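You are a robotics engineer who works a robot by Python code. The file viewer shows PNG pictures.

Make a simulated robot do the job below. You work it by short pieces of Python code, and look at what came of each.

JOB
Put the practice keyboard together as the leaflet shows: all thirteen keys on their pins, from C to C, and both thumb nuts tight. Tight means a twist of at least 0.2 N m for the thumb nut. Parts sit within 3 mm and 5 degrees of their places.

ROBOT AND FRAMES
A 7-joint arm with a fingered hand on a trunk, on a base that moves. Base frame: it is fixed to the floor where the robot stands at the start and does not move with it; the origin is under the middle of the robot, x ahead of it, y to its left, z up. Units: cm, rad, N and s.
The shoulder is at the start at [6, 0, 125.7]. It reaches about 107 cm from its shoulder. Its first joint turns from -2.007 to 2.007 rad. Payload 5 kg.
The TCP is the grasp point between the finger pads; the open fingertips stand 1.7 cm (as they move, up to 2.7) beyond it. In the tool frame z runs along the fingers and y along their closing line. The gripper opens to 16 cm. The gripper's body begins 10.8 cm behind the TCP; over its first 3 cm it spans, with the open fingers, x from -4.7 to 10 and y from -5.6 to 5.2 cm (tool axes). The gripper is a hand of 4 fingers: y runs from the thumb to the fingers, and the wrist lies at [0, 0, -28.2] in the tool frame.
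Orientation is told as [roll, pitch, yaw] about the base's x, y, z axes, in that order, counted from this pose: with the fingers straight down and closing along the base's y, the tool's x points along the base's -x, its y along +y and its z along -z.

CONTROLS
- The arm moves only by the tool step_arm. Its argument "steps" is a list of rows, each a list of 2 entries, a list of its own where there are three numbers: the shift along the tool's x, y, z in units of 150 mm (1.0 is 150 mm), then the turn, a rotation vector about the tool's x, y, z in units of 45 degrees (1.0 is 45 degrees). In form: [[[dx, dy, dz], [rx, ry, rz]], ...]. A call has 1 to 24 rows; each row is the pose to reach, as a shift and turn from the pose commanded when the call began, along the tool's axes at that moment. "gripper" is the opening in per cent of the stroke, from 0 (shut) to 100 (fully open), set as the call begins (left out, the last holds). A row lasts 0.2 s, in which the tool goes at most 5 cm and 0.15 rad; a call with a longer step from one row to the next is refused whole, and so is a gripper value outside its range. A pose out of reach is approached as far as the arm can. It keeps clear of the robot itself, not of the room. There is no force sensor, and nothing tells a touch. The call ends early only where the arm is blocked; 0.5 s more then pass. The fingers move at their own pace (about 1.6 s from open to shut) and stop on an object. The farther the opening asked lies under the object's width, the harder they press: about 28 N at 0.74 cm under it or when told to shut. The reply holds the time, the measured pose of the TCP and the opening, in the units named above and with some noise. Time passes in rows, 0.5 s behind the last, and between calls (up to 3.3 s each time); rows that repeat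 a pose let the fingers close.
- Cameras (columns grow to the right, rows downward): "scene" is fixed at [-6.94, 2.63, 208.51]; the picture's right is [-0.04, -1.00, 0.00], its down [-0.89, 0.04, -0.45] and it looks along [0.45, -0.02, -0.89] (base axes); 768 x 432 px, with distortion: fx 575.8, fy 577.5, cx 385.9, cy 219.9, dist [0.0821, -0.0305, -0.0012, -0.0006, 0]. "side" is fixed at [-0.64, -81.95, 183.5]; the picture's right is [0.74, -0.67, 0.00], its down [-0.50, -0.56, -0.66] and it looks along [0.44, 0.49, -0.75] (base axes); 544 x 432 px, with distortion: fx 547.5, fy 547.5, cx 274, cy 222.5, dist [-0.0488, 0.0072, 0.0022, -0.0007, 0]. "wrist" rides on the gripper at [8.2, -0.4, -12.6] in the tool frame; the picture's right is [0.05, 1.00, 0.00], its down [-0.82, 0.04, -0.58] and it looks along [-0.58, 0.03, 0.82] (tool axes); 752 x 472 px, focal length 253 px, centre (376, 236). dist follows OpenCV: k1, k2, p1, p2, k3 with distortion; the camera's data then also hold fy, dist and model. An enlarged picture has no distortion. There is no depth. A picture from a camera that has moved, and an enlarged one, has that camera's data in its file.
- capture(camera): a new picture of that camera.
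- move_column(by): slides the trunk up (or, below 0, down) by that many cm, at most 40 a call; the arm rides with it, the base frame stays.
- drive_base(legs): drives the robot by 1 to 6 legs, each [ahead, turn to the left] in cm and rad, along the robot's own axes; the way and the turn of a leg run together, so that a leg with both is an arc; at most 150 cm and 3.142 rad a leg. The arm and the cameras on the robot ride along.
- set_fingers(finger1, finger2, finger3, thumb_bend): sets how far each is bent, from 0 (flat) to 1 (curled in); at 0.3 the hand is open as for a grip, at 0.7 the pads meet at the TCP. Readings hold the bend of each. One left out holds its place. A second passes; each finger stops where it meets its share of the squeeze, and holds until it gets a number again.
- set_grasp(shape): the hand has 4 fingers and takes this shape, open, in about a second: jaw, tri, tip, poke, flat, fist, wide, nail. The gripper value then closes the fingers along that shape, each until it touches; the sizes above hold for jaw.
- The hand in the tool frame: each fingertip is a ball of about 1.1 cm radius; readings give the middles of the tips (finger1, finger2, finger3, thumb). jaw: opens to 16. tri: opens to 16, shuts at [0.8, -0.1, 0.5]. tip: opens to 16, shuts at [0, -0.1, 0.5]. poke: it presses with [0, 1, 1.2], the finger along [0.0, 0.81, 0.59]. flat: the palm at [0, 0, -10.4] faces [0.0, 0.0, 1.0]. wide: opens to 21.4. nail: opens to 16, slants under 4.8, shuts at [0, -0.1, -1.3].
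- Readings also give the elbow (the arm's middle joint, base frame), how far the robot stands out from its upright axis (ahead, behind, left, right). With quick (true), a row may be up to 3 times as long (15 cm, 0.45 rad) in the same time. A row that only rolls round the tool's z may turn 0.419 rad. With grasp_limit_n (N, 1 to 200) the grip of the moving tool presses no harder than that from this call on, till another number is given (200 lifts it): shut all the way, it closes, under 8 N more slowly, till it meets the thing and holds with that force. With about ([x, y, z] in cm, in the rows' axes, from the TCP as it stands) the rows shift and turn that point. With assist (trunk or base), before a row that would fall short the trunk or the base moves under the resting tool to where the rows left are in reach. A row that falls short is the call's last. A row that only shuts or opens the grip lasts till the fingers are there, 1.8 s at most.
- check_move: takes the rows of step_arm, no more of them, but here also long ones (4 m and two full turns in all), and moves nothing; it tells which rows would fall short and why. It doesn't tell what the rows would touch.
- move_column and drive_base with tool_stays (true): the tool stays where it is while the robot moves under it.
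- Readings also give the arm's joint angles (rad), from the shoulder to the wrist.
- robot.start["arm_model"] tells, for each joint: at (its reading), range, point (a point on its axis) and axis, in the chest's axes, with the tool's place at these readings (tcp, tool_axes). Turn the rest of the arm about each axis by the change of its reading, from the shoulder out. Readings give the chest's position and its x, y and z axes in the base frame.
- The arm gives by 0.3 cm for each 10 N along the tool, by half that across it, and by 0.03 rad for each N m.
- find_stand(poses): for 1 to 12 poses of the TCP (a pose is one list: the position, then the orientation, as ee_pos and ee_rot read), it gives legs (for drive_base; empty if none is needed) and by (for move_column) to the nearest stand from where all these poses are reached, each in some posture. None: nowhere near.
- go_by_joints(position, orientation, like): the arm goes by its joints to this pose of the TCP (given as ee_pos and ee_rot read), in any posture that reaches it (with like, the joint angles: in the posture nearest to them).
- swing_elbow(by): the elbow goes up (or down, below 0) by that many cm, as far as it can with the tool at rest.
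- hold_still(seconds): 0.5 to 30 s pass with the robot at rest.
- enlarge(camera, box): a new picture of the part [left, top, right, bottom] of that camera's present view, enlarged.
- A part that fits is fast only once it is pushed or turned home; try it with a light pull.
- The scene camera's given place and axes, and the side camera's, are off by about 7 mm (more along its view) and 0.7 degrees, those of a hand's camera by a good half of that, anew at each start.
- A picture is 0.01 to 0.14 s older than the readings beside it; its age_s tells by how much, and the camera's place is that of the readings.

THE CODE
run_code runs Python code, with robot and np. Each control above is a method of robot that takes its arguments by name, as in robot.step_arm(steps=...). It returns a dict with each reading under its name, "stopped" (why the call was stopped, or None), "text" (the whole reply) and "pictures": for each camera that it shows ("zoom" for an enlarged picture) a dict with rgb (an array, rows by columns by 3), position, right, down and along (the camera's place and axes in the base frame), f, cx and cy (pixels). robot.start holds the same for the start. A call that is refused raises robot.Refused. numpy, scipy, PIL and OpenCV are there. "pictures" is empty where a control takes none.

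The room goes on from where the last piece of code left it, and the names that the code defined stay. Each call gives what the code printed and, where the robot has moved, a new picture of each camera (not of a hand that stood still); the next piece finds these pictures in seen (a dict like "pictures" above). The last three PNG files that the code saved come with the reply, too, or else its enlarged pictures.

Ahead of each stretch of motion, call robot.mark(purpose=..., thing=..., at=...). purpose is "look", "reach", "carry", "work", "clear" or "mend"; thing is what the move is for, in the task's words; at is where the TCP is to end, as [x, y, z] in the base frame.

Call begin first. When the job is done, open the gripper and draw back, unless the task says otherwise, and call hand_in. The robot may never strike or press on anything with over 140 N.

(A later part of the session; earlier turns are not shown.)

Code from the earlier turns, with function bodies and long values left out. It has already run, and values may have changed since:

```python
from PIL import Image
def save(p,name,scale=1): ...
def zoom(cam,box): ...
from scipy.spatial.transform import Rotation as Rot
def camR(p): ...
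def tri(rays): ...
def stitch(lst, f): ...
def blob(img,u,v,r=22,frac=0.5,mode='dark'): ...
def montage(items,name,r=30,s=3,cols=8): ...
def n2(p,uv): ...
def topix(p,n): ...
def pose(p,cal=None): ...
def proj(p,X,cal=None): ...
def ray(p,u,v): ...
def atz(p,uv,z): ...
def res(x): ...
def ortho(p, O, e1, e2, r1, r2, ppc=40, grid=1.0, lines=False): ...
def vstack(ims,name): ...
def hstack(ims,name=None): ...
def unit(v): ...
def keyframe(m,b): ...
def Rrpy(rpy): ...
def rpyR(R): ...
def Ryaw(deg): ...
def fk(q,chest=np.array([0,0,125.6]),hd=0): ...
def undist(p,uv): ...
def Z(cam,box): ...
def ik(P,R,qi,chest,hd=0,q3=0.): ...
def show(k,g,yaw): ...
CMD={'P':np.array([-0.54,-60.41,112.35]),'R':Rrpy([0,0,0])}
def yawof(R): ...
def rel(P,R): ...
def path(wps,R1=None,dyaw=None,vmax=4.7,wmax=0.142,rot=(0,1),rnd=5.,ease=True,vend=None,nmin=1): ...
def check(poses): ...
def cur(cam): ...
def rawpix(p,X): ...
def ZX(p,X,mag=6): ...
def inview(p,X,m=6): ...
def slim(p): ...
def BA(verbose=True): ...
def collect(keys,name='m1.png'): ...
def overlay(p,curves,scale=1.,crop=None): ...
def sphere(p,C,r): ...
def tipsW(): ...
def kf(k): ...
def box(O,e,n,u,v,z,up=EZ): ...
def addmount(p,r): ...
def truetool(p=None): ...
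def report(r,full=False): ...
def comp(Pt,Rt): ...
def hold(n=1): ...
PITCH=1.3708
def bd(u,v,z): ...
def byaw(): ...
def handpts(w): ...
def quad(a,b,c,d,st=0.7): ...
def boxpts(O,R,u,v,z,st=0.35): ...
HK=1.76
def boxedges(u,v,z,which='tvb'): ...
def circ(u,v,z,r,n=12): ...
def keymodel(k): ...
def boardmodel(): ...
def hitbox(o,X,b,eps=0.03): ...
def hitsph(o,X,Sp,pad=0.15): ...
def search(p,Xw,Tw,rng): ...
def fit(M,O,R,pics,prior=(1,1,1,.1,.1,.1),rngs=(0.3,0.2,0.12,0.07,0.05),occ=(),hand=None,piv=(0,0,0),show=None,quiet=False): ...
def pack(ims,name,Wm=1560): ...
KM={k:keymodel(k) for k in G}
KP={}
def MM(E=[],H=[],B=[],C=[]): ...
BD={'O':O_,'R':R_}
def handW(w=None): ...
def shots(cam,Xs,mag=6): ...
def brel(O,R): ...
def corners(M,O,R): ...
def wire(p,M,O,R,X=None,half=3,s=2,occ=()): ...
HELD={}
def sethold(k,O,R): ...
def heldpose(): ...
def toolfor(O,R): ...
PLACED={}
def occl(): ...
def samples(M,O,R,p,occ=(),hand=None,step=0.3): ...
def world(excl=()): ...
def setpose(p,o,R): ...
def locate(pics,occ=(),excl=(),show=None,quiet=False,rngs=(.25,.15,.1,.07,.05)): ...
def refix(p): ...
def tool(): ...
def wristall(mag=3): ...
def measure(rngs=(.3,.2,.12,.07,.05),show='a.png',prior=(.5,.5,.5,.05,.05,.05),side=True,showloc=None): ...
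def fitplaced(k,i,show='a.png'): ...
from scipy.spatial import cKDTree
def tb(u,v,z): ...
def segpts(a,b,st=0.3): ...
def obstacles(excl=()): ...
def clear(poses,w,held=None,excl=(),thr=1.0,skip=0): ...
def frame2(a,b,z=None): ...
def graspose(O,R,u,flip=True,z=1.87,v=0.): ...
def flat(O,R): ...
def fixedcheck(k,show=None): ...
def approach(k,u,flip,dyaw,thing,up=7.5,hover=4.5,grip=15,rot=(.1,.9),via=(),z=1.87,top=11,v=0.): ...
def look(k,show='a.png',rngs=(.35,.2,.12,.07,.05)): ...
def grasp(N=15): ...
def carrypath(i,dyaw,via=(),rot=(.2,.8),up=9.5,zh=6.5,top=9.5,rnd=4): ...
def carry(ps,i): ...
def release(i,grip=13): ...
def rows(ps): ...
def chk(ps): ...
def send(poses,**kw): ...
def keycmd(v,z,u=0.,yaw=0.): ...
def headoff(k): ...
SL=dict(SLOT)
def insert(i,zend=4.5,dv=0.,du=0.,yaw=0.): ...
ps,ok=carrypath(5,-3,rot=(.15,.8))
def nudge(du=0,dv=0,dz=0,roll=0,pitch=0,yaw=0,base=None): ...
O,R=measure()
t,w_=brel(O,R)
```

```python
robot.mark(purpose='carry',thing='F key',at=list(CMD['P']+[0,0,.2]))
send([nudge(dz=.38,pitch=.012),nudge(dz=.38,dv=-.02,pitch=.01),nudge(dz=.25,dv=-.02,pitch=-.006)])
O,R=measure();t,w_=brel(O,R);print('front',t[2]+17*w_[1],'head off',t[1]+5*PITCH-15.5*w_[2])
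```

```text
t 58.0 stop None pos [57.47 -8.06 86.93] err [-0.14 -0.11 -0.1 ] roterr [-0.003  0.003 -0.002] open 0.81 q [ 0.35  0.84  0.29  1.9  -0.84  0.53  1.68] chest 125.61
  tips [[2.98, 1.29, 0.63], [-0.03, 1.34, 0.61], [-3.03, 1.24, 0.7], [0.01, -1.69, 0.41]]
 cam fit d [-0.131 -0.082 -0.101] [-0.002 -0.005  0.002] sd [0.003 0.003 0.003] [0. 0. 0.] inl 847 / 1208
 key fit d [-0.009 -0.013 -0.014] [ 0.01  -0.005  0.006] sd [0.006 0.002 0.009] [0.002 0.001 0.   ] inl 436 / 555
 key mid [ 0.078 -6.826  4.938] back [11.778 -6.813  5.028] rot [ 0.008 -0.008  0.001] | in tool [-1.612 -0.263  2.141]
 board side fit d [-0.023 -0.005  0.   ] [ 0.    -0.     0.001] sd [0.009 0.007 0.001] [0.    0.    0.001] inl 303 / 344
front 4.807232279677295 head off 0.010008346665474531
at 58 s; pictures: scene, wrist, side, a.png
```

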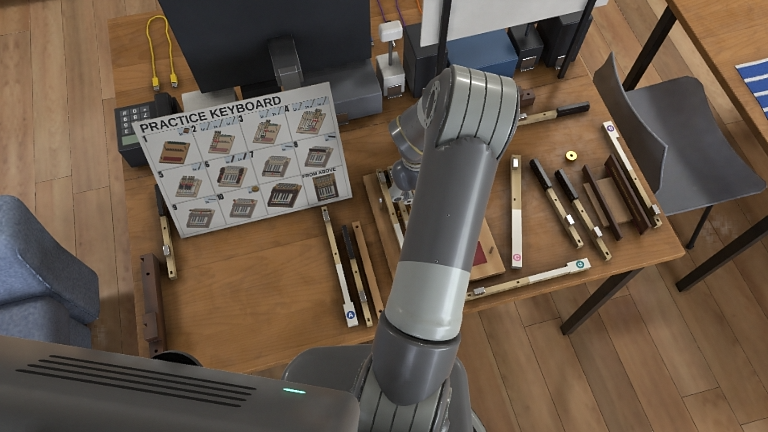

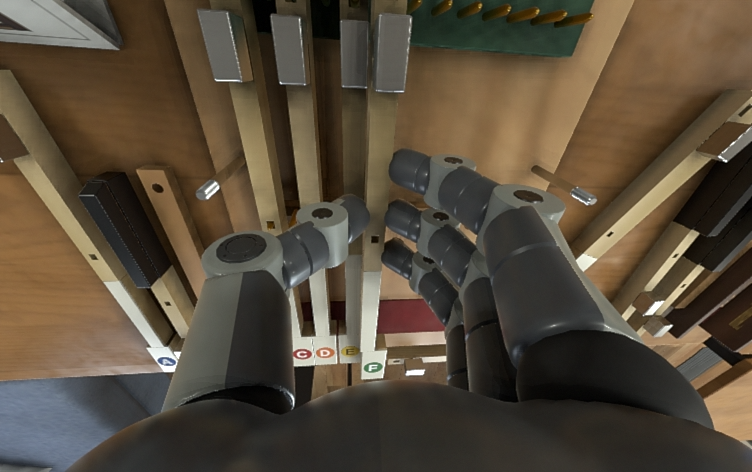

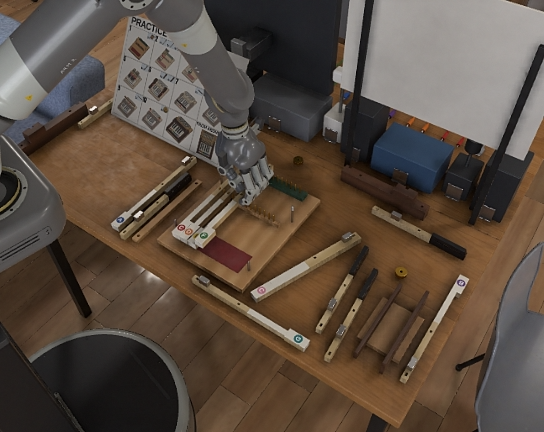

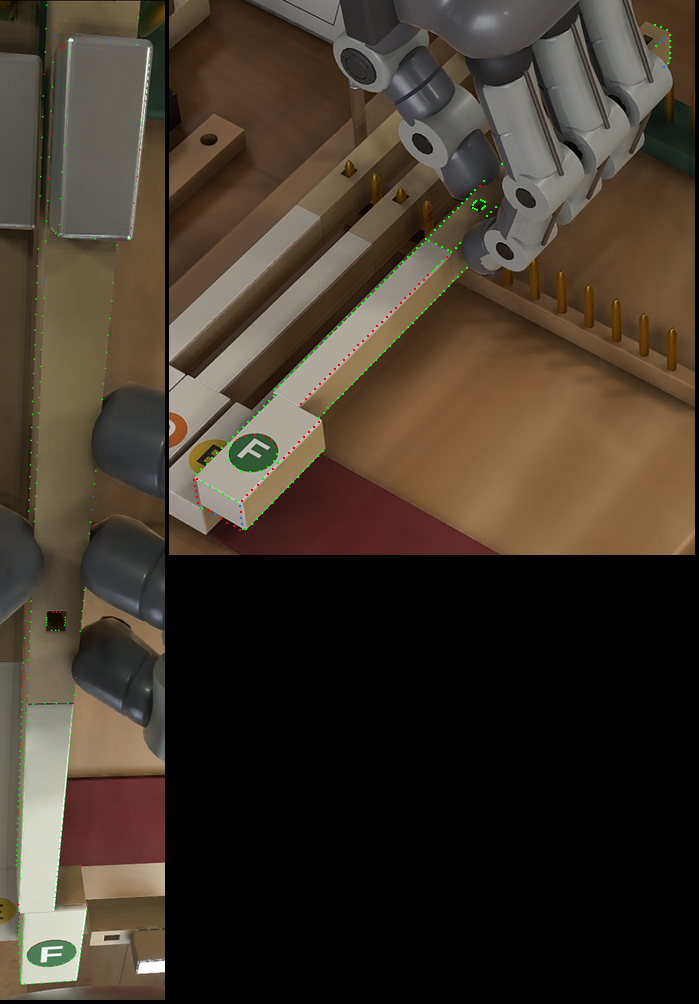

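```python
wp=cur('wrist');z1=ZX(wp,bd(-15,-6.3,5.5),8);z2=ZX(cur('side'),bd(-15,-6.3,5),8);z3=ZX(wp,bd(10,-6.3,6.5),5)
pack([overlay(z1,[]),overlay(z2,[],1.3),overlay(z3,[])],'a.png')
O,R=PLACED['E'];cs=corners(KM['E'],O,R)
o_,r_=fit(KM['E'],O,R,[refix(p) for p in shots('wrist',cs,4)]+shots('side',cs),hand=handW(),occ=[(KM['F'],*heldpose()),(KM['D'],*PLACED['D'])],prior=(.1,.1,.1,.02,.02,.01),rngs=(.1,.07,.05));t,w_=brel(o_,r_);print(t,w_,t[1]+4*PITCH-15.5*w_[2])
```

```text
fit d [-0.009  0.036  0.025] [ 0.019 -0.003  0.   ] sd [0.006 0.004 0.016] [0.002 0.001 0.   ] inl 279 / 334
[ 0.014 -5.474  3.031] [ 0.024 -0.005  0.007] -0.09350546125503893
at 58 s; pictures: a.png
```

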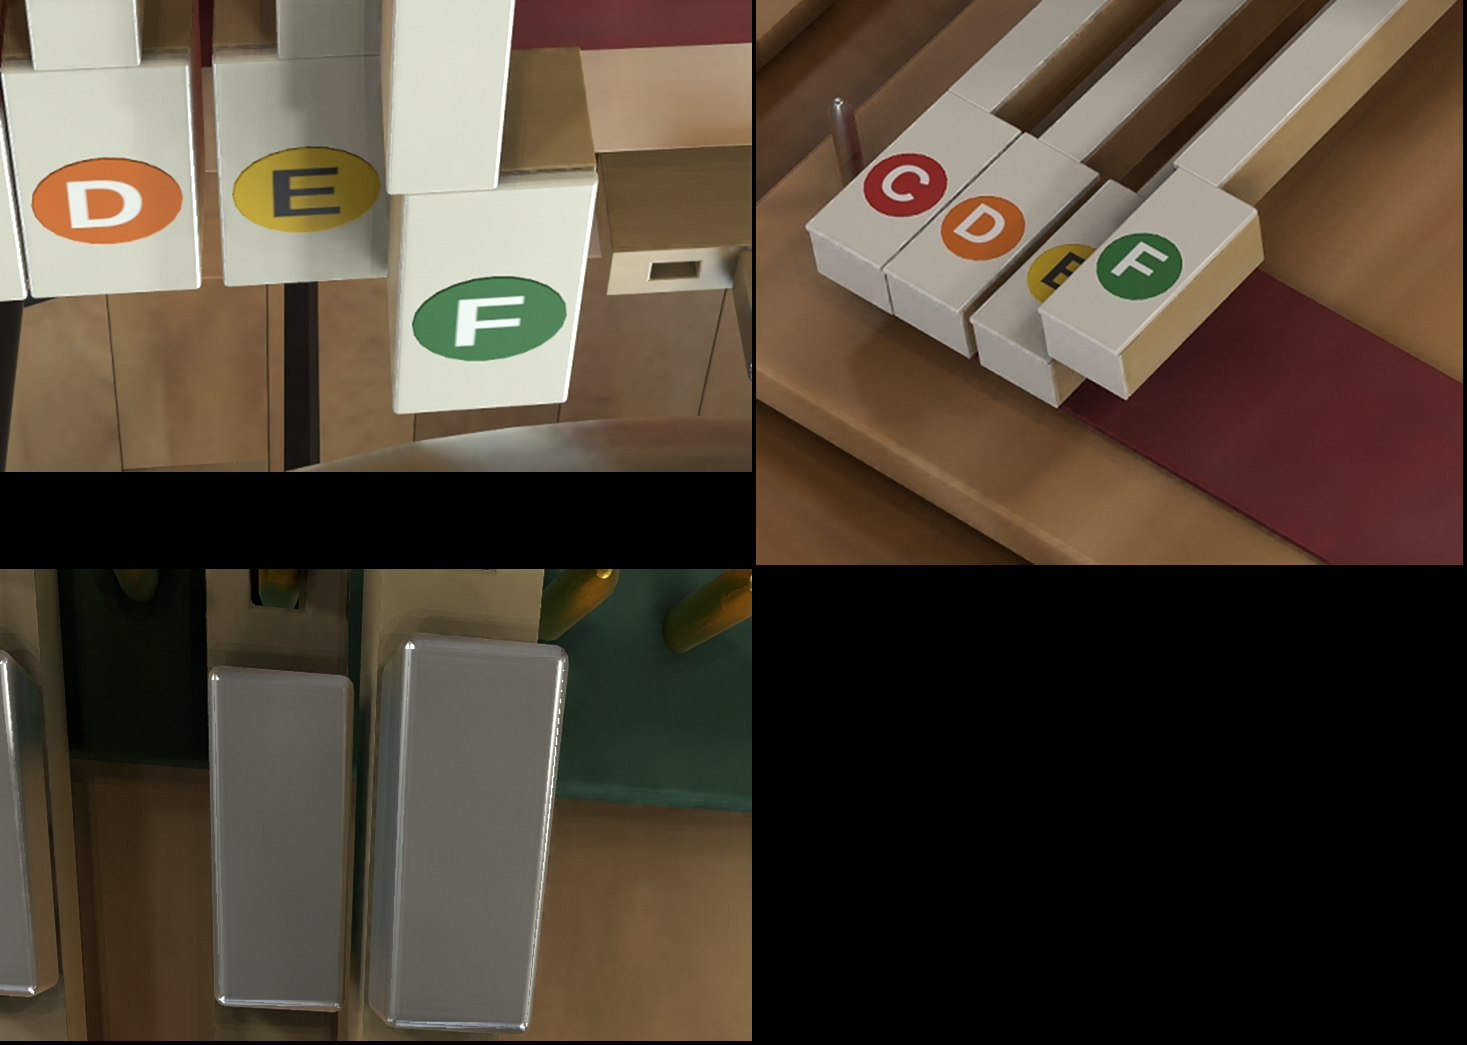

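```python
send([nudge(dz=.06,pitch=.008,dv=-.11),nudge(dz=.06,pitch=.006,dv=-.12),nudge(dz=-.14,dv=-.12,pitch=-.004)])
O,R=measure();t,w_=brel(O,R);print('front',t[2]+17*w_[1],'head off',t[1]+5*PITCH-15.5*w_[2])
```

```text
t 59.0 stop None pos [57.44 -8.08 87.01] err [-0.2  -0.01  0.11] roterr [-0.003  0.    -0.002] open 0.81 q [ 0.35  0.84  0.28  1.91 -0.84  0.52  1.69] chest 125.61
  tips [[2.98, 1.29, 0.63], [-0.03, 1.34, 0.61], [-3.04, 1.3, 0.61], [0.07, -1.75, 0.42]]
 cam fit d [-0.183  0.016  0.056] [-0.001 -0.004  0.   ] sd [0.003 0.003 0.003] [0. 0. 0.] inl 861 / 1201
 key fit d [0.001 0.035 0.01 ] [ 0.005  0.01  -0.003] sd [0.006 0.002 0.008] [0.002 0.001 0.   ] inl 449 / 554
 key mid [ 0.092 -6.892  4.856] back [11.792 -6.888  4.915] rot [ 0.012 -0.005  0.   ] | in tool [-1.627 -0.307  2.126]
 board side fit d [-0.024 -0.005  0.   ] [ 0.    -0.     0.001] sd [0.009 0.007 0.001] [0.    0.    0.001] inl 300 / 339
front 4.771625394955771 head off -0.04288000914796182
at 59 s; pictures: scene, wrist, side, a.png
```

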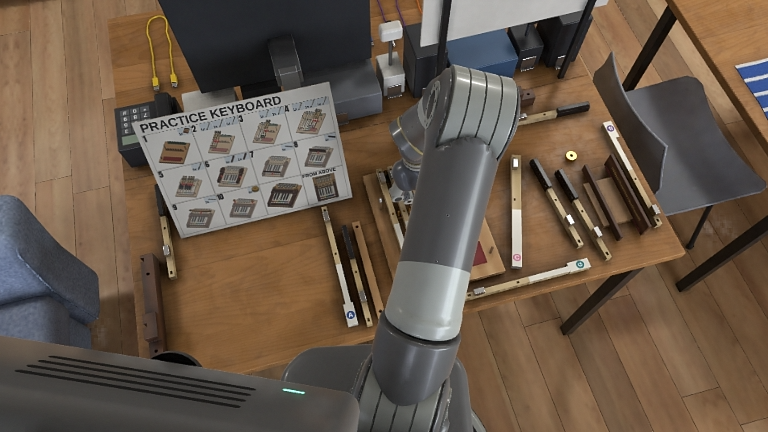

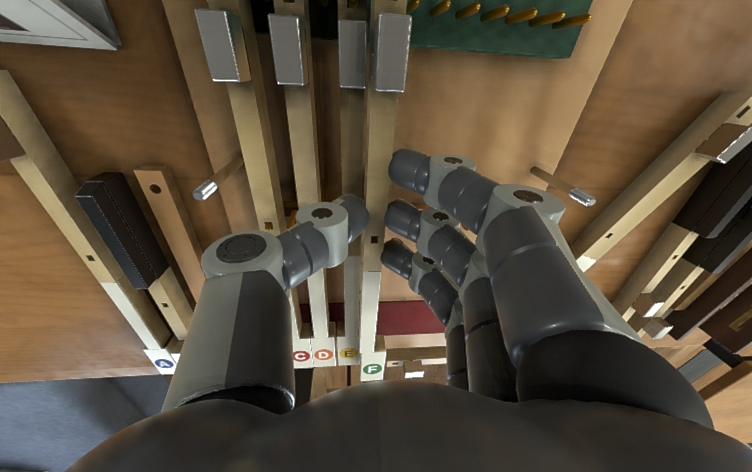

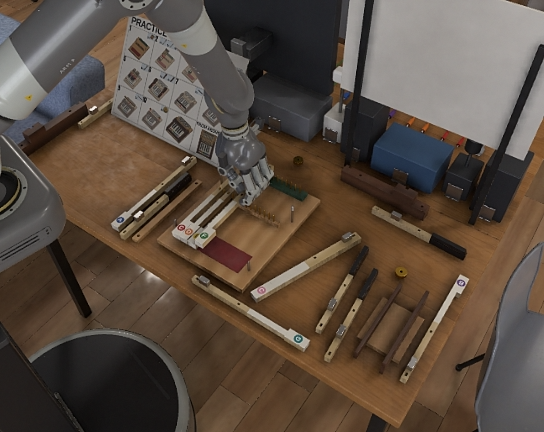

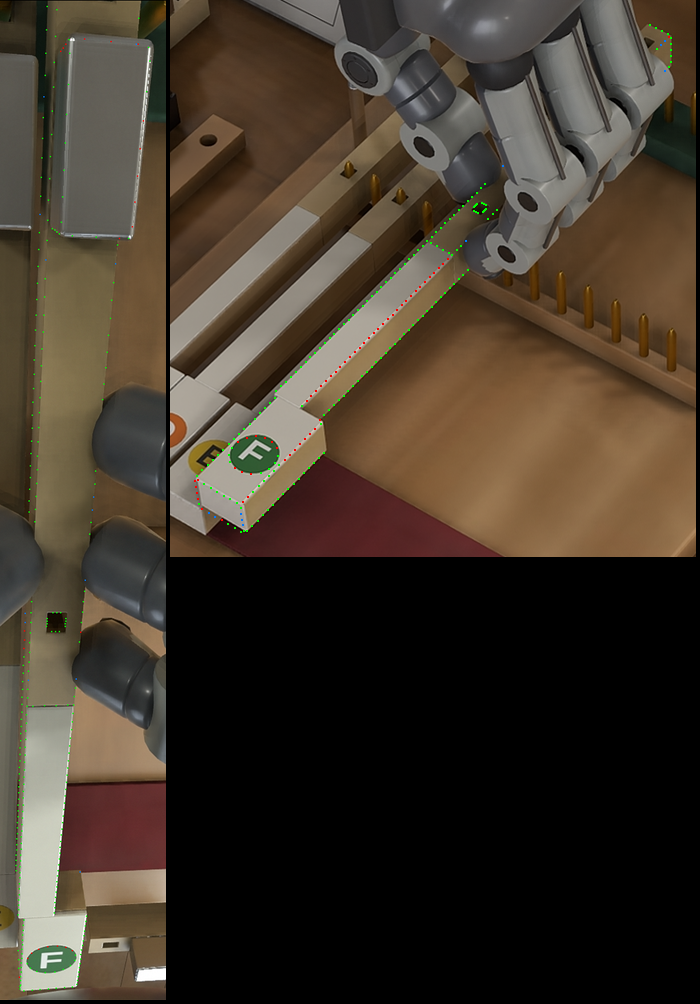

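```python
release(5)
```

```text
t 60.5 stop None pos [57.64 -8.23 86.83] err [ 0.   -0.16 -0.07] roterr [-0.003 -0.001 -0.003] open 2.15 q [ 0.35  0.84  0.28  1.91 -0.84  0.51  1.69] chest 125.61
  tips [[3.0, 2.12, 0.54], [0.05, 2.03, 0.69], [-3.04, 2.14, 0.69], [-0.02, -2.34, 0.45]]
fit d [ 0.02   0.016 -0.004] [ 0.021  0.    -0.002] sd [0.005 0.002 0.011] [0.004 0.001 0.   ] inl 288 / 366
placed F [0.019 0.053 2.976] [ 0.021  0.    -0.002]
at 60 s; pictures: scene, wrist, side, c.png
```

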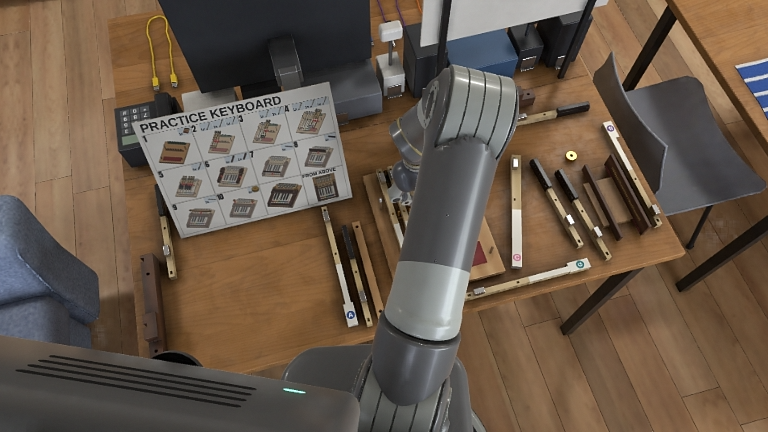

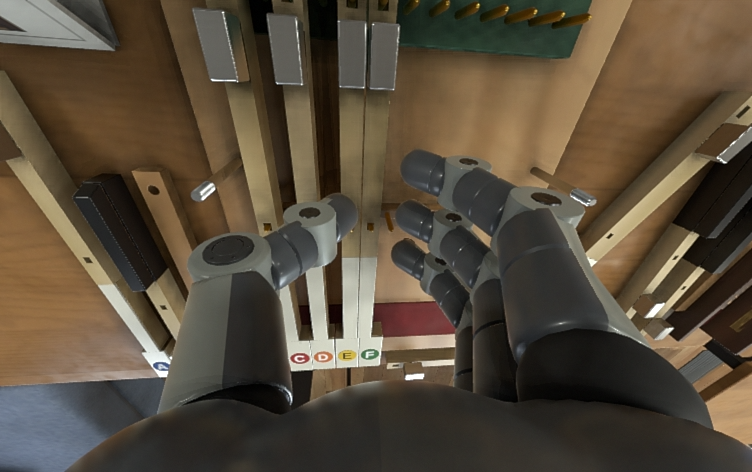

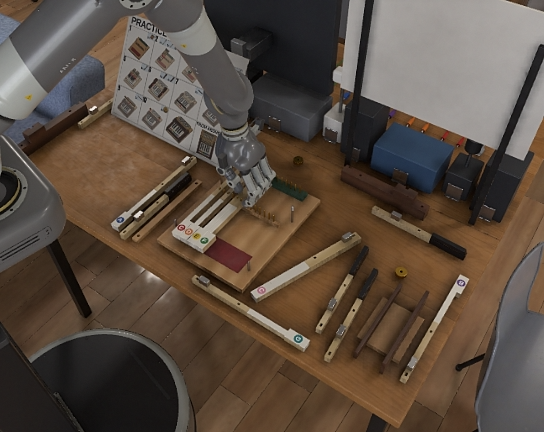

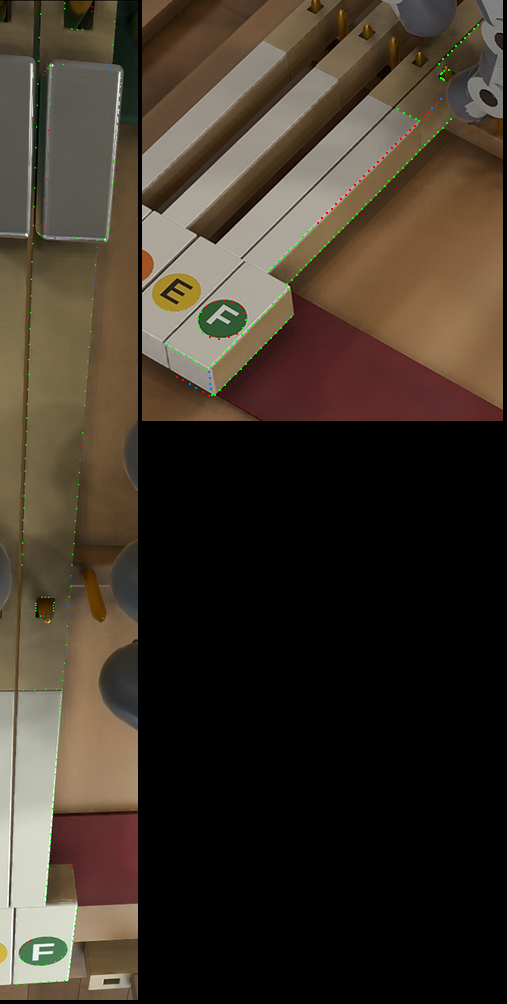

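```python
def refit(keys=None,cams=('side',),wrist=True):
    keys=keys or list(PLACED);cs=sum([corners(KM[k],*PLACED[k]) for k in keys],[]);pics=sum([shots(c,cs) for c in cams],[])
    if wrist: pics+=[refix(p) for p in shots('wrist',cs,3)]
    hd=handW();ho=[(KM[HELD['k']],*heldpose())] if HELD else []
    for k in keys:
        M=dict(KM[k]);M['E']=[e_ for e_ in M['E'] if min(e_[0][2],e_[1][2])>1]
        O,R=bd(0,-PITCH*SL[k],2.98),BD['R']
        oc=[(dict(B=[(b[0],(b[1][0]+.1,b[1][1]-.1),(b[2][0],b[2][1]-.1)) for b in KM[kk]['B']]),*PLACED[kk]) for kk in PLACED if kk!=k]+ho
        PLACED[k]=fit(M,O,R,pics,hand=hd,occ=oc,prior=(.1,.05,.1,.01,.01,.005),rngs=(.1,.07,.05),quiet=True,piv=(0,0,HK));t,w_=brel(*PLACED[k]);print(k,(t+[0,PITCH*SL[k],0]).round(2),w_,'head',round(headoff(k),2))
refit()
DR=-0.065
fixedcheck('G')
approach('G',1.55,True,90,'G key',z=2.25)
```

```text
C1 [-0.03 -0.    3.03] [-0.001 -0.004  0.002] head -0.03
D [-0.    0.04  3.03] [ 0.005 -0.004  0.   ] head 0.04
E [0.01 0.   3.04] [-0.007 -0.004 -0.   ] head 0.01
F [0.02 0.03 3.02] [ 0.004 -0.004 -0.001] head 0.05
G fixed cams fit d [ 0.     0.003 -0.001] [ 0. -0. -0.] sd [0.006 0.005 0.008] [0.002 0.001 0.   ] inl 717 / 813
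clearance {('pins', 'hand'): (0.9, 1), ('E', 'hand'): (0.88, 1), ('board', 'hand'): (-0.41, 16), ('C2', 'hand'): (-0.3, 16)}
15 every row is in reach
Traceback (most recent call last):
  File "code54", line 14, in <module>
    approach('G',1.55,True,90,'G key',z=2.25)
    ~~~~~~~~^^^^^^^^^^^^^^^^^^^^^^^^^^^^^^^^^
  File "code39", line 6, in approach
    if c<-0.05 or 'every row' not in t: raise RuntimeError('not clear')
                                        ^^^^^^^^^^^^^^^^^^^^^^^^^^^^^^^
RuntimeError: not clear
at 60 s; pictures: scene, wrist, side, 903_zoom.png, 904_zoom.png, 905_zoom.png
```

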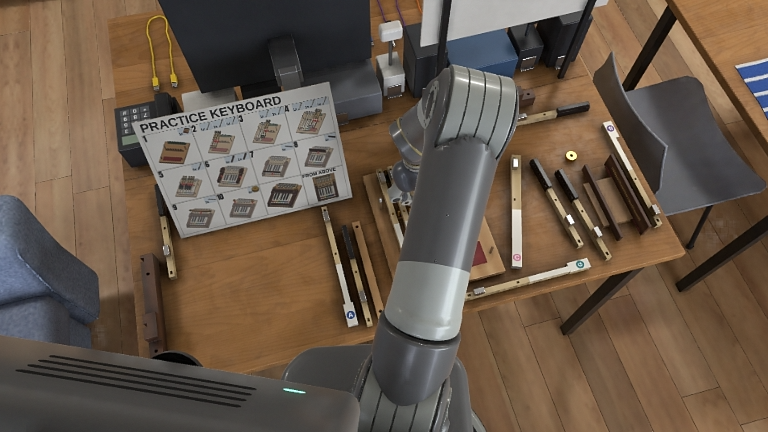

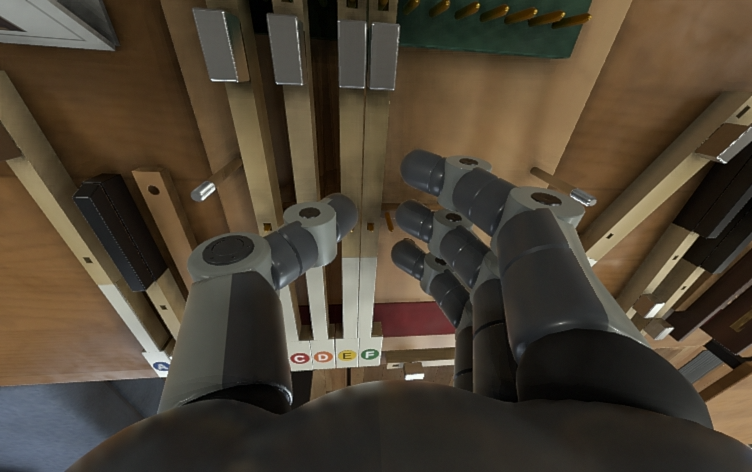

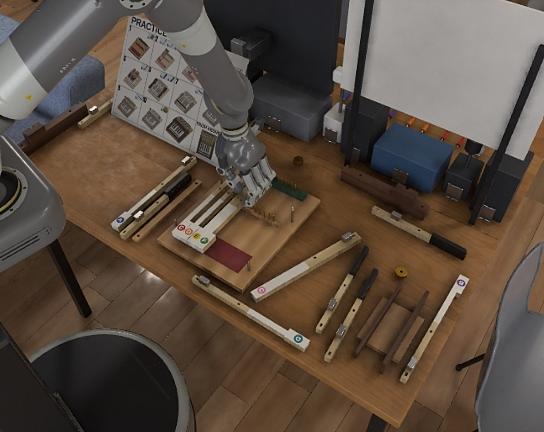

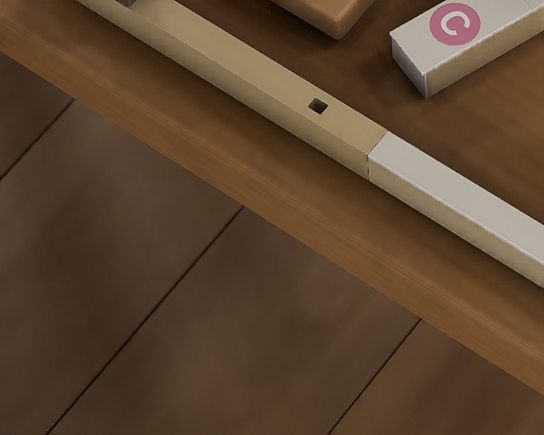

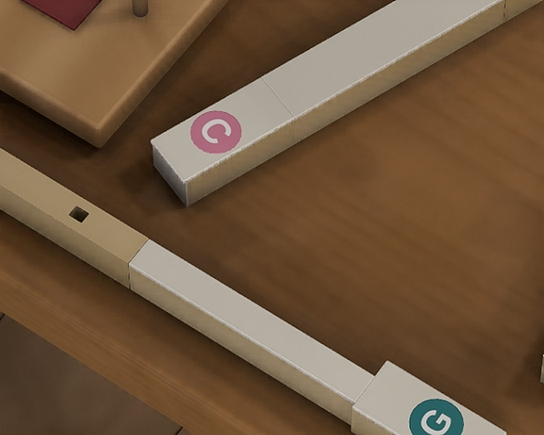

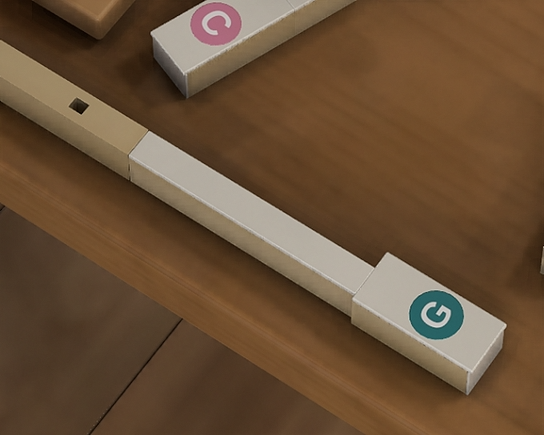

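```python
def handpts(w):
    out=[];y=w/2+1.08;dz=.28
    def seg(a,b,r,n=4): out.extend([np.r_[np.array(a)+(np.array(b)-np.array(a))*t+[0,0,dz],r] for t in np.linspace(0,1,n)])
    for x in(3,0,-3):
        seg((x,y,.65),(x,y+1.85,-1.15),1.08);seg((x,y+1.85,-1.15),(x,y+3.15,-5),1.2);seg((x,y+3.15,-5),(x,3.8,-11),1.3)
    y+=.17;seg((0,-y,.42),(0,-y-1.45,-1.35),1.24);seg((0,-y-1.45,-1.35),(0,-y-3.8,-4.6),1.4);seg((0,-y-3.8,-4.6),(0,-4,-11),1.5)
    for x in(-2.2,2.2):
        for yy in(-3,3): out.append([x,yy,-13.3,2.9])
    out.append([8.8,-.3,-13.5,1.9]);seg((0,0,-18),(0,0,-30),4.6)
    return np.array(out)
def scan(k,us,w=2.2,z=2.25,flips=(True,False),v=0.):
    D=obstacles([k]);names=np.concatenate([[kk]*len(v_) for kk,v_ in D.items()]);tr=cKDTree(np.vstack(list(D.values())));h=handpts(w)
    for fl in flips:
        out=[]
        for u in us:
            g,Rg=graspose(*flat(*KP[k]),u,fl,z,v);best=(9,'')
            for dz in(0,1,2,4):
                d,j=tr.query(g+[0,0,dz]+h[:,:3]@Rg.T);d-=h[:,3];m=d.argmin();best=min(best,(round(float(d[m]),2),str(names[j[m]])))
            out.append((u,)+best)
        print(k,'flip',fl,out)
scan('G',[-7.5,-6,-4.5,-3,-1.5,0,0.7,1.5,3,4.3])
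scan('A',[-1.5,1.5,6,7,7.5,8,8.5,9])
scan('B',[-4.5,-1.5,1.5,4.3,8])
scan('C2',[-4.5,-1.5,1.5],w=3.2,v=-.49)
for k in('k1','k3','k4','k5'):scan(k,[-1.5,1.5,3,4.3])
scan('k2',[-1.5,1.5,4.3]);scan('k2',[-7.5],z=3.3)
Image.new('RGB',(8,8)).save('dummy.png')
```

```text
G flip True [(-7.5, 1.11, 'C2'), (-6, -0.24, 'C2'), (-4.5, -0.39, 'C2'), (-3, -0.24, 'C2'), (-1.5, -0.52, 'board'), (0, -0.52, 'board'), (0.7, -0.61, 'C2'), (1.5, -0.52, 'board'), (3, -0.52, 'board'), (4.3, -0.56, 'board')]
G flip False [(-7.5, 3.45, 'C2'), (-6, 2.12, 'C2'), (-4.5, 0.88, 'C2'), (-3, -0.35, 'C2'), (-1.5, -0.44, 'C2'), (0, -0.14, 'C2'), (0.7, -0.05, 'board'), (1.5, -0.58, 'board'), (3, -0.59, 'board'), (4.3, -0.62, 'board')]
A flip True [(-1.5, -0.94, 'k2'), (1.5, -0.95, 'k2'), (6, -0.95, 'k2'), (7, -0.95, 'k2'), (7.5, -0.95, 'k2'), (8, -0.95, 'k2'), (8.5, -0.95, 'k2'), (9, -0.95, 'k2')]
A flip False [(-1.5, -1.23, 'k2'), (1.5, -1.24, 'k2'), (6, -1.25, 'k2'), (7, -0.78, 'k2'), (7.5, -0.31, 'k2'), (8, 0.18, 'k2'), (8.5, 0.67, 'k2'), (9, 1.17, 'k2')]
B flip True [(-4.5, 9, ''), (-1.5, 9, ''), (1.5, 9, ''), (4.3, 9, ''), (8, 9, '')]
B flip False [(-4.5, 8.9, 'k5'), (-1.5, 8.65, 'k5'), (1.5, 8.45, 'k5'), (4.3, 8.51, 'k5'), (8, 7.8, 'k5')]
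C2 flip True [(-4.5, 2.2, 'board'), (-1.5, 2.46, 'k4'), (1.5, 1.16, 'k4')]
C2 flip False [(-4.5, 1.57, 'board'), (-1.5, 2.48, 'board'), (1.5, 1.98, 'k4')]
k1 flip True [(-1.5, -1.32, 'leaflet'), (1.5, -1.14, 'leaflet'), (3, -0.59, 'leaflet'), (4.3, 0.38, 'leaflet')]
k1 flip False [(-1.5, -1.21, 'leaflet'), (1.5, -1.08, 'leaflet'), (3, -1.12, 'leaflet'), (4.3, -0.91, 'leaflet')]
k3 flip True [(-1.5, 6.9, 'wb'), (1.5, 6.89, 'wb'), (3, 6.53, 'k4'), (4.3, 5.98, 'k4')]
k3 flip False [(-1.5, 4.78, 'wb'), (1.5, 4.66, 'wb'), (3, 4.59, 'wb'), (4.3, 4.55, 'wb')]
k4 flip True [(-1.5, -1.13, 'k5'), (1.5, -1.12, 'k5'), (3, -0.27, 'k5'), (4.3, -0.28, 'k5')]
k4 flip False [(-1.5, -0.74, 'k5'), (1.5, -0.74, 'k5'), (3, -0.73, 'k5'), (4.3, -0.72, 'k5')]
k5 flip True [(-1.5, -1.07, 'k4'), (1.5, -1.07, 'k4'), (3, -0.86, 'k4'), (4.3, -1.07, 'k4')]
k5 flip False [(-1.5, -0.28, 'k4'), (1.5, -1.23, 'k4'), (3, -1.01, 'k4'), (4.3, -0.28, 'k4')]
k2 flip True [(-1.5, -0.82, 'rail'), (1.5, -0.82, 'rail'), (4.3, -0.9, 'A')]
k2 flip False [(-1.5, -0.96, 'A'), (1.5, -0.97, 'A'), (4.3, -0.98, 'A')]
k2 flip True [(-7.5, -0.16, 'A')]
k2 flip False [(-7.5, -0.27, 'A')]
at 60 s; pictures: dummy.png
```

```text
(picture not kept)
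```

```python
def trial(k,u,flip,d1,d2,i,z=2.25,via=()):
    g,Rg=graspose(*flat(*KP[k]),u,flip,z);g2,Rg2=graspose(bd(0,-PITCH*i,4.6),BD['R'],u,flip,z);sv=dict(CMD)
    ps=path([CMD['P']+[0,0,7.5],g+[0,0,11],g],Rg,dyaw=d1,rot=(.1,.8),ease=False,vmax=10,wmax=.45)
    CMD['P'],CMD['R']=ps[-1];ps2=path([g+[0,0,9.5],*via,g2+[0,0,5],g2],Rg2,dyaw=d2,rot=(.12,.85),ease=False,vmax=10,wmax=.45);CMD.update(sv)
    print(k,d1,d2,len(ps),len(ps2),chk(ps+ps2))
trial('G',-4.5,False,-90,-90,7);trial('G',-4.5,False,270,-90,7);trial('G',-7.5,True,90,-90,7)
Image.new('RGB',(8,8)).save('dummy.png')
```

```text
G -90 -90 5 5 every row is in reach
G 270 -90 12 5 would fall short: row 11, 12, 13, 14 (row 11: joint 7 at its end (1 is at the shoulder); short by 3.1 cm and 0.454 rad; another posture of the arm reaches the last pose; with assist the robot looks for a place from which the rows are in reach)
G 90 -90 5 5 every row is in reach
at 60 s; pictures: scene, wrist, side, dummy.png
```

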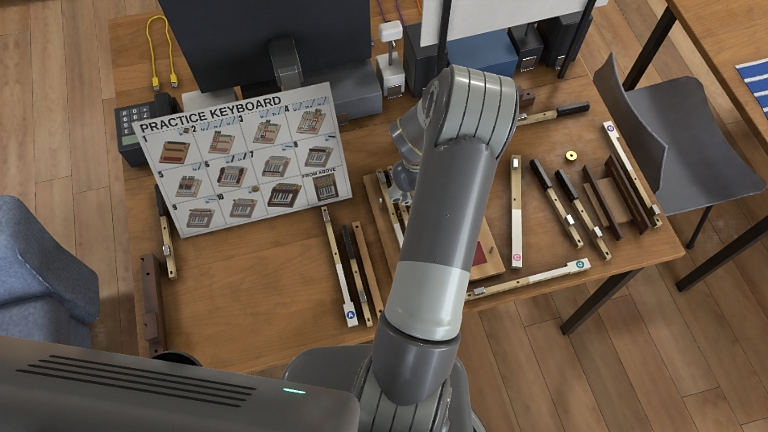

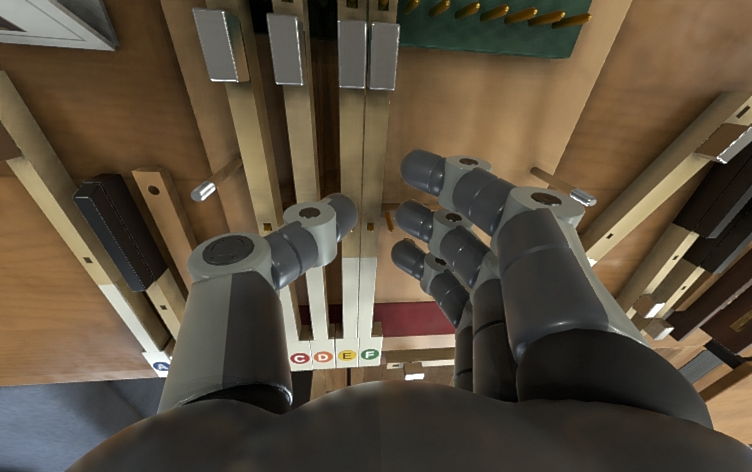

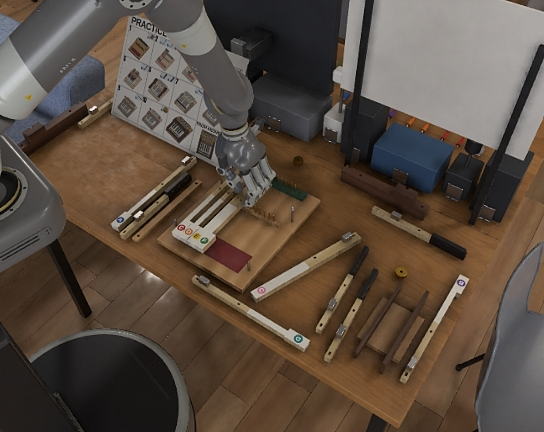

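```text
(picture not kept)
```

```python
def chain(legs):
    sv=dict(CMD);ps=[]
    for wps,Rr,dy in legs:
        p_=path(wps,Rr,dyaw=dy,rot=(.1,.85),ease=False,vmax=12,wmax=.5);ps+=p_;CMD['P'],CMD['R']=p_[-1]
    CMD.update(sv);return len(ps),chk(ps)
def leg(pose_,dy,frm): return ([frm+[0,0,7],pose_[0]+[0,0,7],pose_[0]],pose_[1],dy)
a1=graspose(*flat(*KP['G']),-4.5,False,2.25);a2=graspose(bd(0,-PITCH*7,4.6),BD['R'],-4.5,False,2.25)
a3=graspose(*flat(*KP['A']),8.5,False,2.25);a4=graspose(*flat(*KP['A']),-1.5,False,2.25);a5=graspose(bd(0,-PITCH*9,4.6),BD['R'],1.5,False,2.25)
n_,t=chain([leg(a1,-90,CMD['P']),leg(a2,-90,a1[0]),leg(a3,0,a2[0]),([a4[0]+[0,3,0]],a4[1],0),leg(a5,0,a4[0])]);print(n_,t)
if 'every row' in t: approach('G',-4.5,False,-90,'G key',z=2.2,grip=14)
```

```text
18 would fall short: row 12, 13, 14, 15 (row 12: the arm would meet the robot's body; short by 0.4 cm and 0.0 rad; another posture of the arm reaches the last pose; with assist the robot looks for a place from which the rows are in reach)
at 60 s; pictures: scene, wrist, side
```

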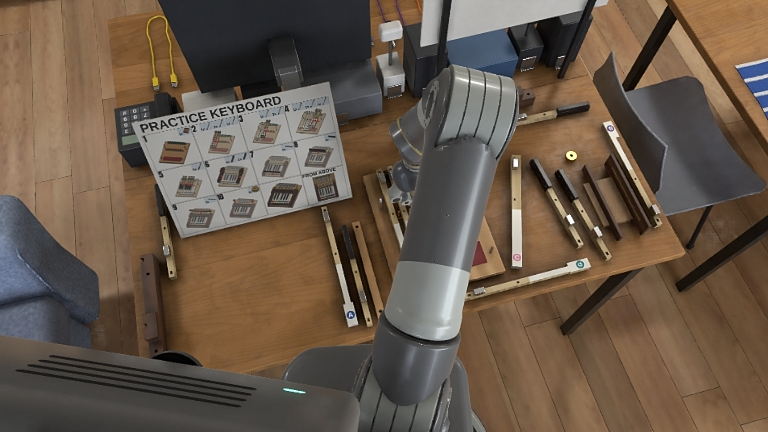

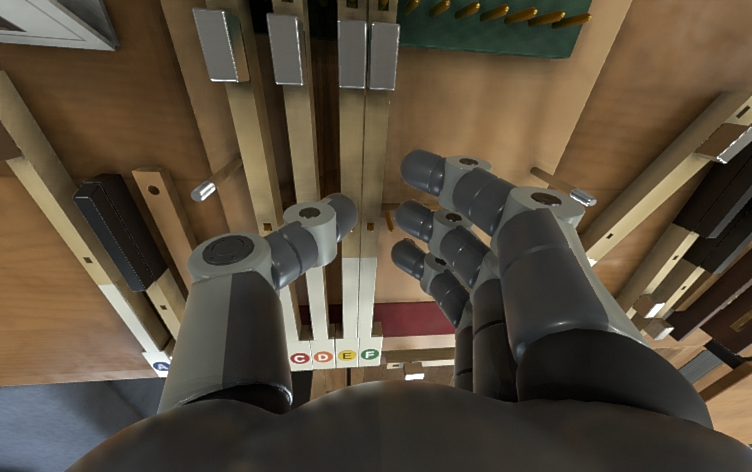

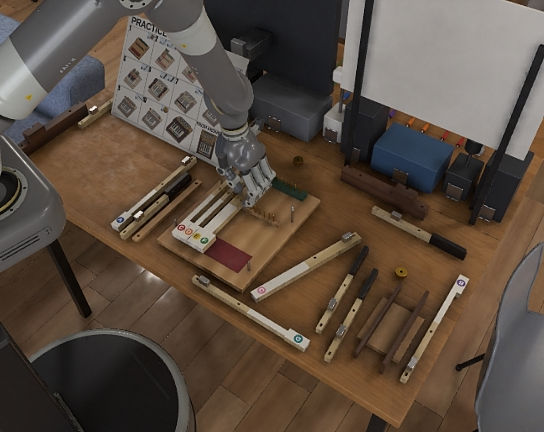

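```python
n_,t=chain([leg(a1,-90,CMD['P']),leg(a2,270,a1[0]),leg(a3,0,a2[0]),([a4[0]+[0,3,0]],a4[1],0),leg(a5,0,a4[0])]);print(n_,t)
if 'every row' in t: approach('G',-4.5,False,-90,'G key',z=2.2,grip=14)
```

```text
25 every row is in reach
clearance {('pins', 'hand'): (0.71, 1), ('E', 'hand'): (0.6, 1), ('C2', 'hand'): (0.84, 16)}
15 every row is in reach
t 63.8 stop None pos [ 38.17 -33.98  86.43] err [ 0.06 -0.24 -0.18] roterr [ 0.  0. -0.] open 2.25 q [ 0.82  0.79  0.05  2.   -0.35  0.46  2.22] chest 125.55
  tips [[2.99, 2.2, 0.65], [0.0, 2.2, 0.69], [-2.97, 2.16, 0.75], [-0.02, -2.34, 0.45]]
 cam fit d [ 0.005 -0.118 -0.151] [0. 0. 0.] sd [0.011 0.012 0.019] [0.001 0.001 0.   ] inl 328 / 462
 key fit d [-0.021 -0.011  0.02 ] [-0.  0. -0.] sd [0.017 0.004 0.018] [0.002 0.002 0.   ] inl 278 / 328
 true-cmd [ 0.031 -0.13  -0.032] [-0.  0. -0.]
at 64 s; pictures: scene, wrist, side, a.png
```

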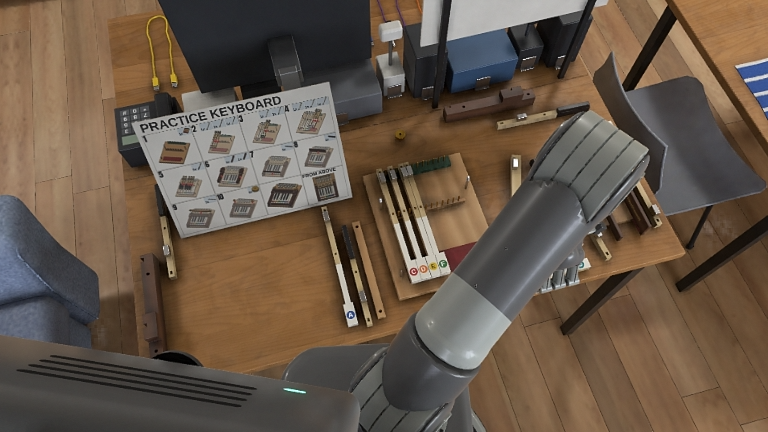

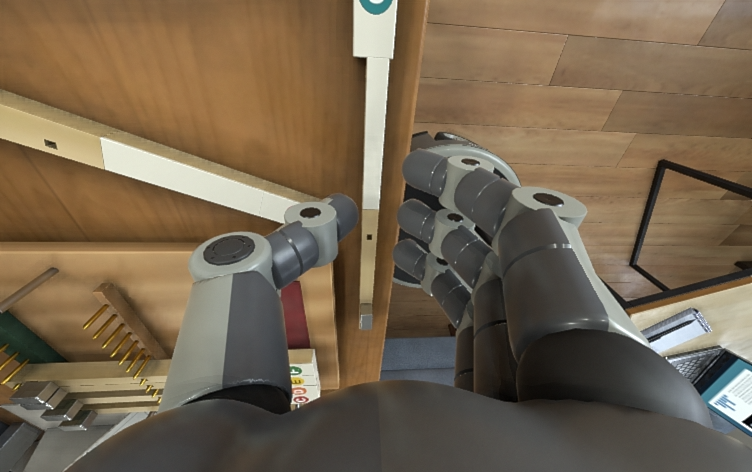

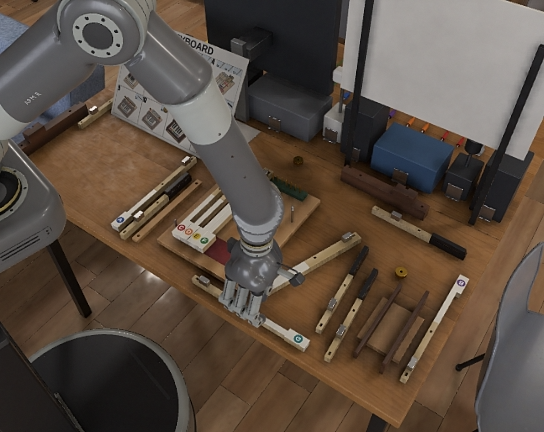

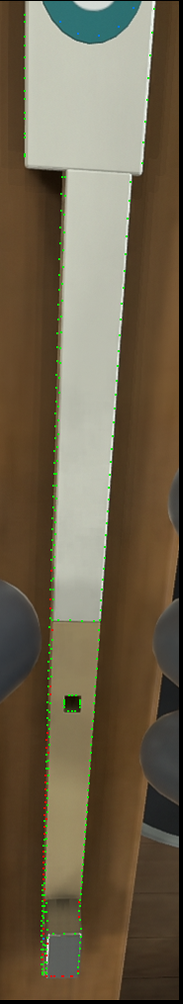

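```python
grasp(20)
ps,ok=carrypath(7,270,rot=(.18,.86),zh=6.9,top=10,up=10)
if ok:
    carry(ps,7);measure(rngs=(.6,.5,.4,.3,.2,.12,.07,.05))
```

```text
t 64.8 stop None pos [ 38.05 -33.68  82.09] err [-0.04 -0.06 -0.07] roterr [-0.002  0.001  0.003] open 2.25 q [ 0.8   0.89  0.02  1.96 -0.32  0.38  2.25] chest 125.55
  tips [[2.99, 2.2, 0.65], [0.0, 2.2, 0.69], [-2.97, 2.16, 0.75], [-0.02, -2.34, 0.45]]
t 66.2 stop None pos [ 38.05 -33.67  82.07] err [-0.04 -0.05 -0.08] roterr [-0.002  0.     0.003] open 0.83 q [ 0.79  0.89  0.02  1.96 -0.32  0.38  2.25] chest 125.55
  tips [[3.01, 1.4, 0.53], [-0.04, 1.35, 0.62], [-2.94, 1.28, 0.58], [-0.06, -1.68, 0.37]]
 cam fit d [-0.085  0.031 -0.073] [0.001 0.001 0.002] sd [0.023 0.019 0.031] [0.001 0.002 0.001] inl 136 / 152
 key fit d [ 0.017 -0.055  0.042] [-0.015  0.001 -0.009] sd [0.024 0.004 0.023] [0.003 0.002 0.   ] inl 266 / 289
 in tool [-4.457 -0.267  2.165] [-0.08   0.002 -0.011] true-cmd [ 0.05  -0.059 -0.008]
clearance {('C2', 'hand'): (1.18, 1), ('pins', 'held'): (1.41, 38)}
38 every row is in reach
t 69.5 stop None pos [ 41.9  -27.96  92.21] err [ 0.03 -0.15  0.07] roterr [-0.004  0.002  0.001] open 0.84 q [ 0.98  0.65  0.39  2.15 -0.86  0.48  1.13] chest 125.6
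  tips [[3.01, 1.4, 0.53], [-0.04, 1.35, 0.62], [-2.94, 1.28, 0.58], [-0.06, -1.68, 0.37]]
t 74.8 stop None pos [ 52.41 -11.94  89.02] err [ 0.18 -0.02  0.02] roterr [-0.004  0.003 -0.   ] open 0.84 q [ 1.01  1.02  0.88  1.97 -1.31  0.9  -1.52] chest 125.61
  tips [[3.01, 1.4, 0.53], [-0.04, 1.35, 0.62], [-2.94, 1.28, 0.58], [-0.06, -1.68, 0.37]]
 cam fit d [ 0.112 -0.059 -0.021] [-0.004 -0.002  0.001] sd [0.004 0.003 0.003] [0. 0. 0.] inl 816 / 988
 key fit d [ 0.017 -0.007 -0.056] [-0.002  0.017  0.001] sd [0.011 0.003 0.009] [0.002 0.001 0.   ] inl 486 / 595
 key mid [ 0.031 -9.613  6.862] back [11.728 -9.623  6.588] rot [-0.001  0.024 -0.001] | in tool [-4.443 -0.283  2.219]
 board side fit d [-0.022 -0.006 -0.   ] [ 0.    -0.     0.001] sd [0.01  0.007 0.001] [0.    0.    0.001] inl 217 / 254
at 75 s; pictures: scene, wrist, side, a.png
```

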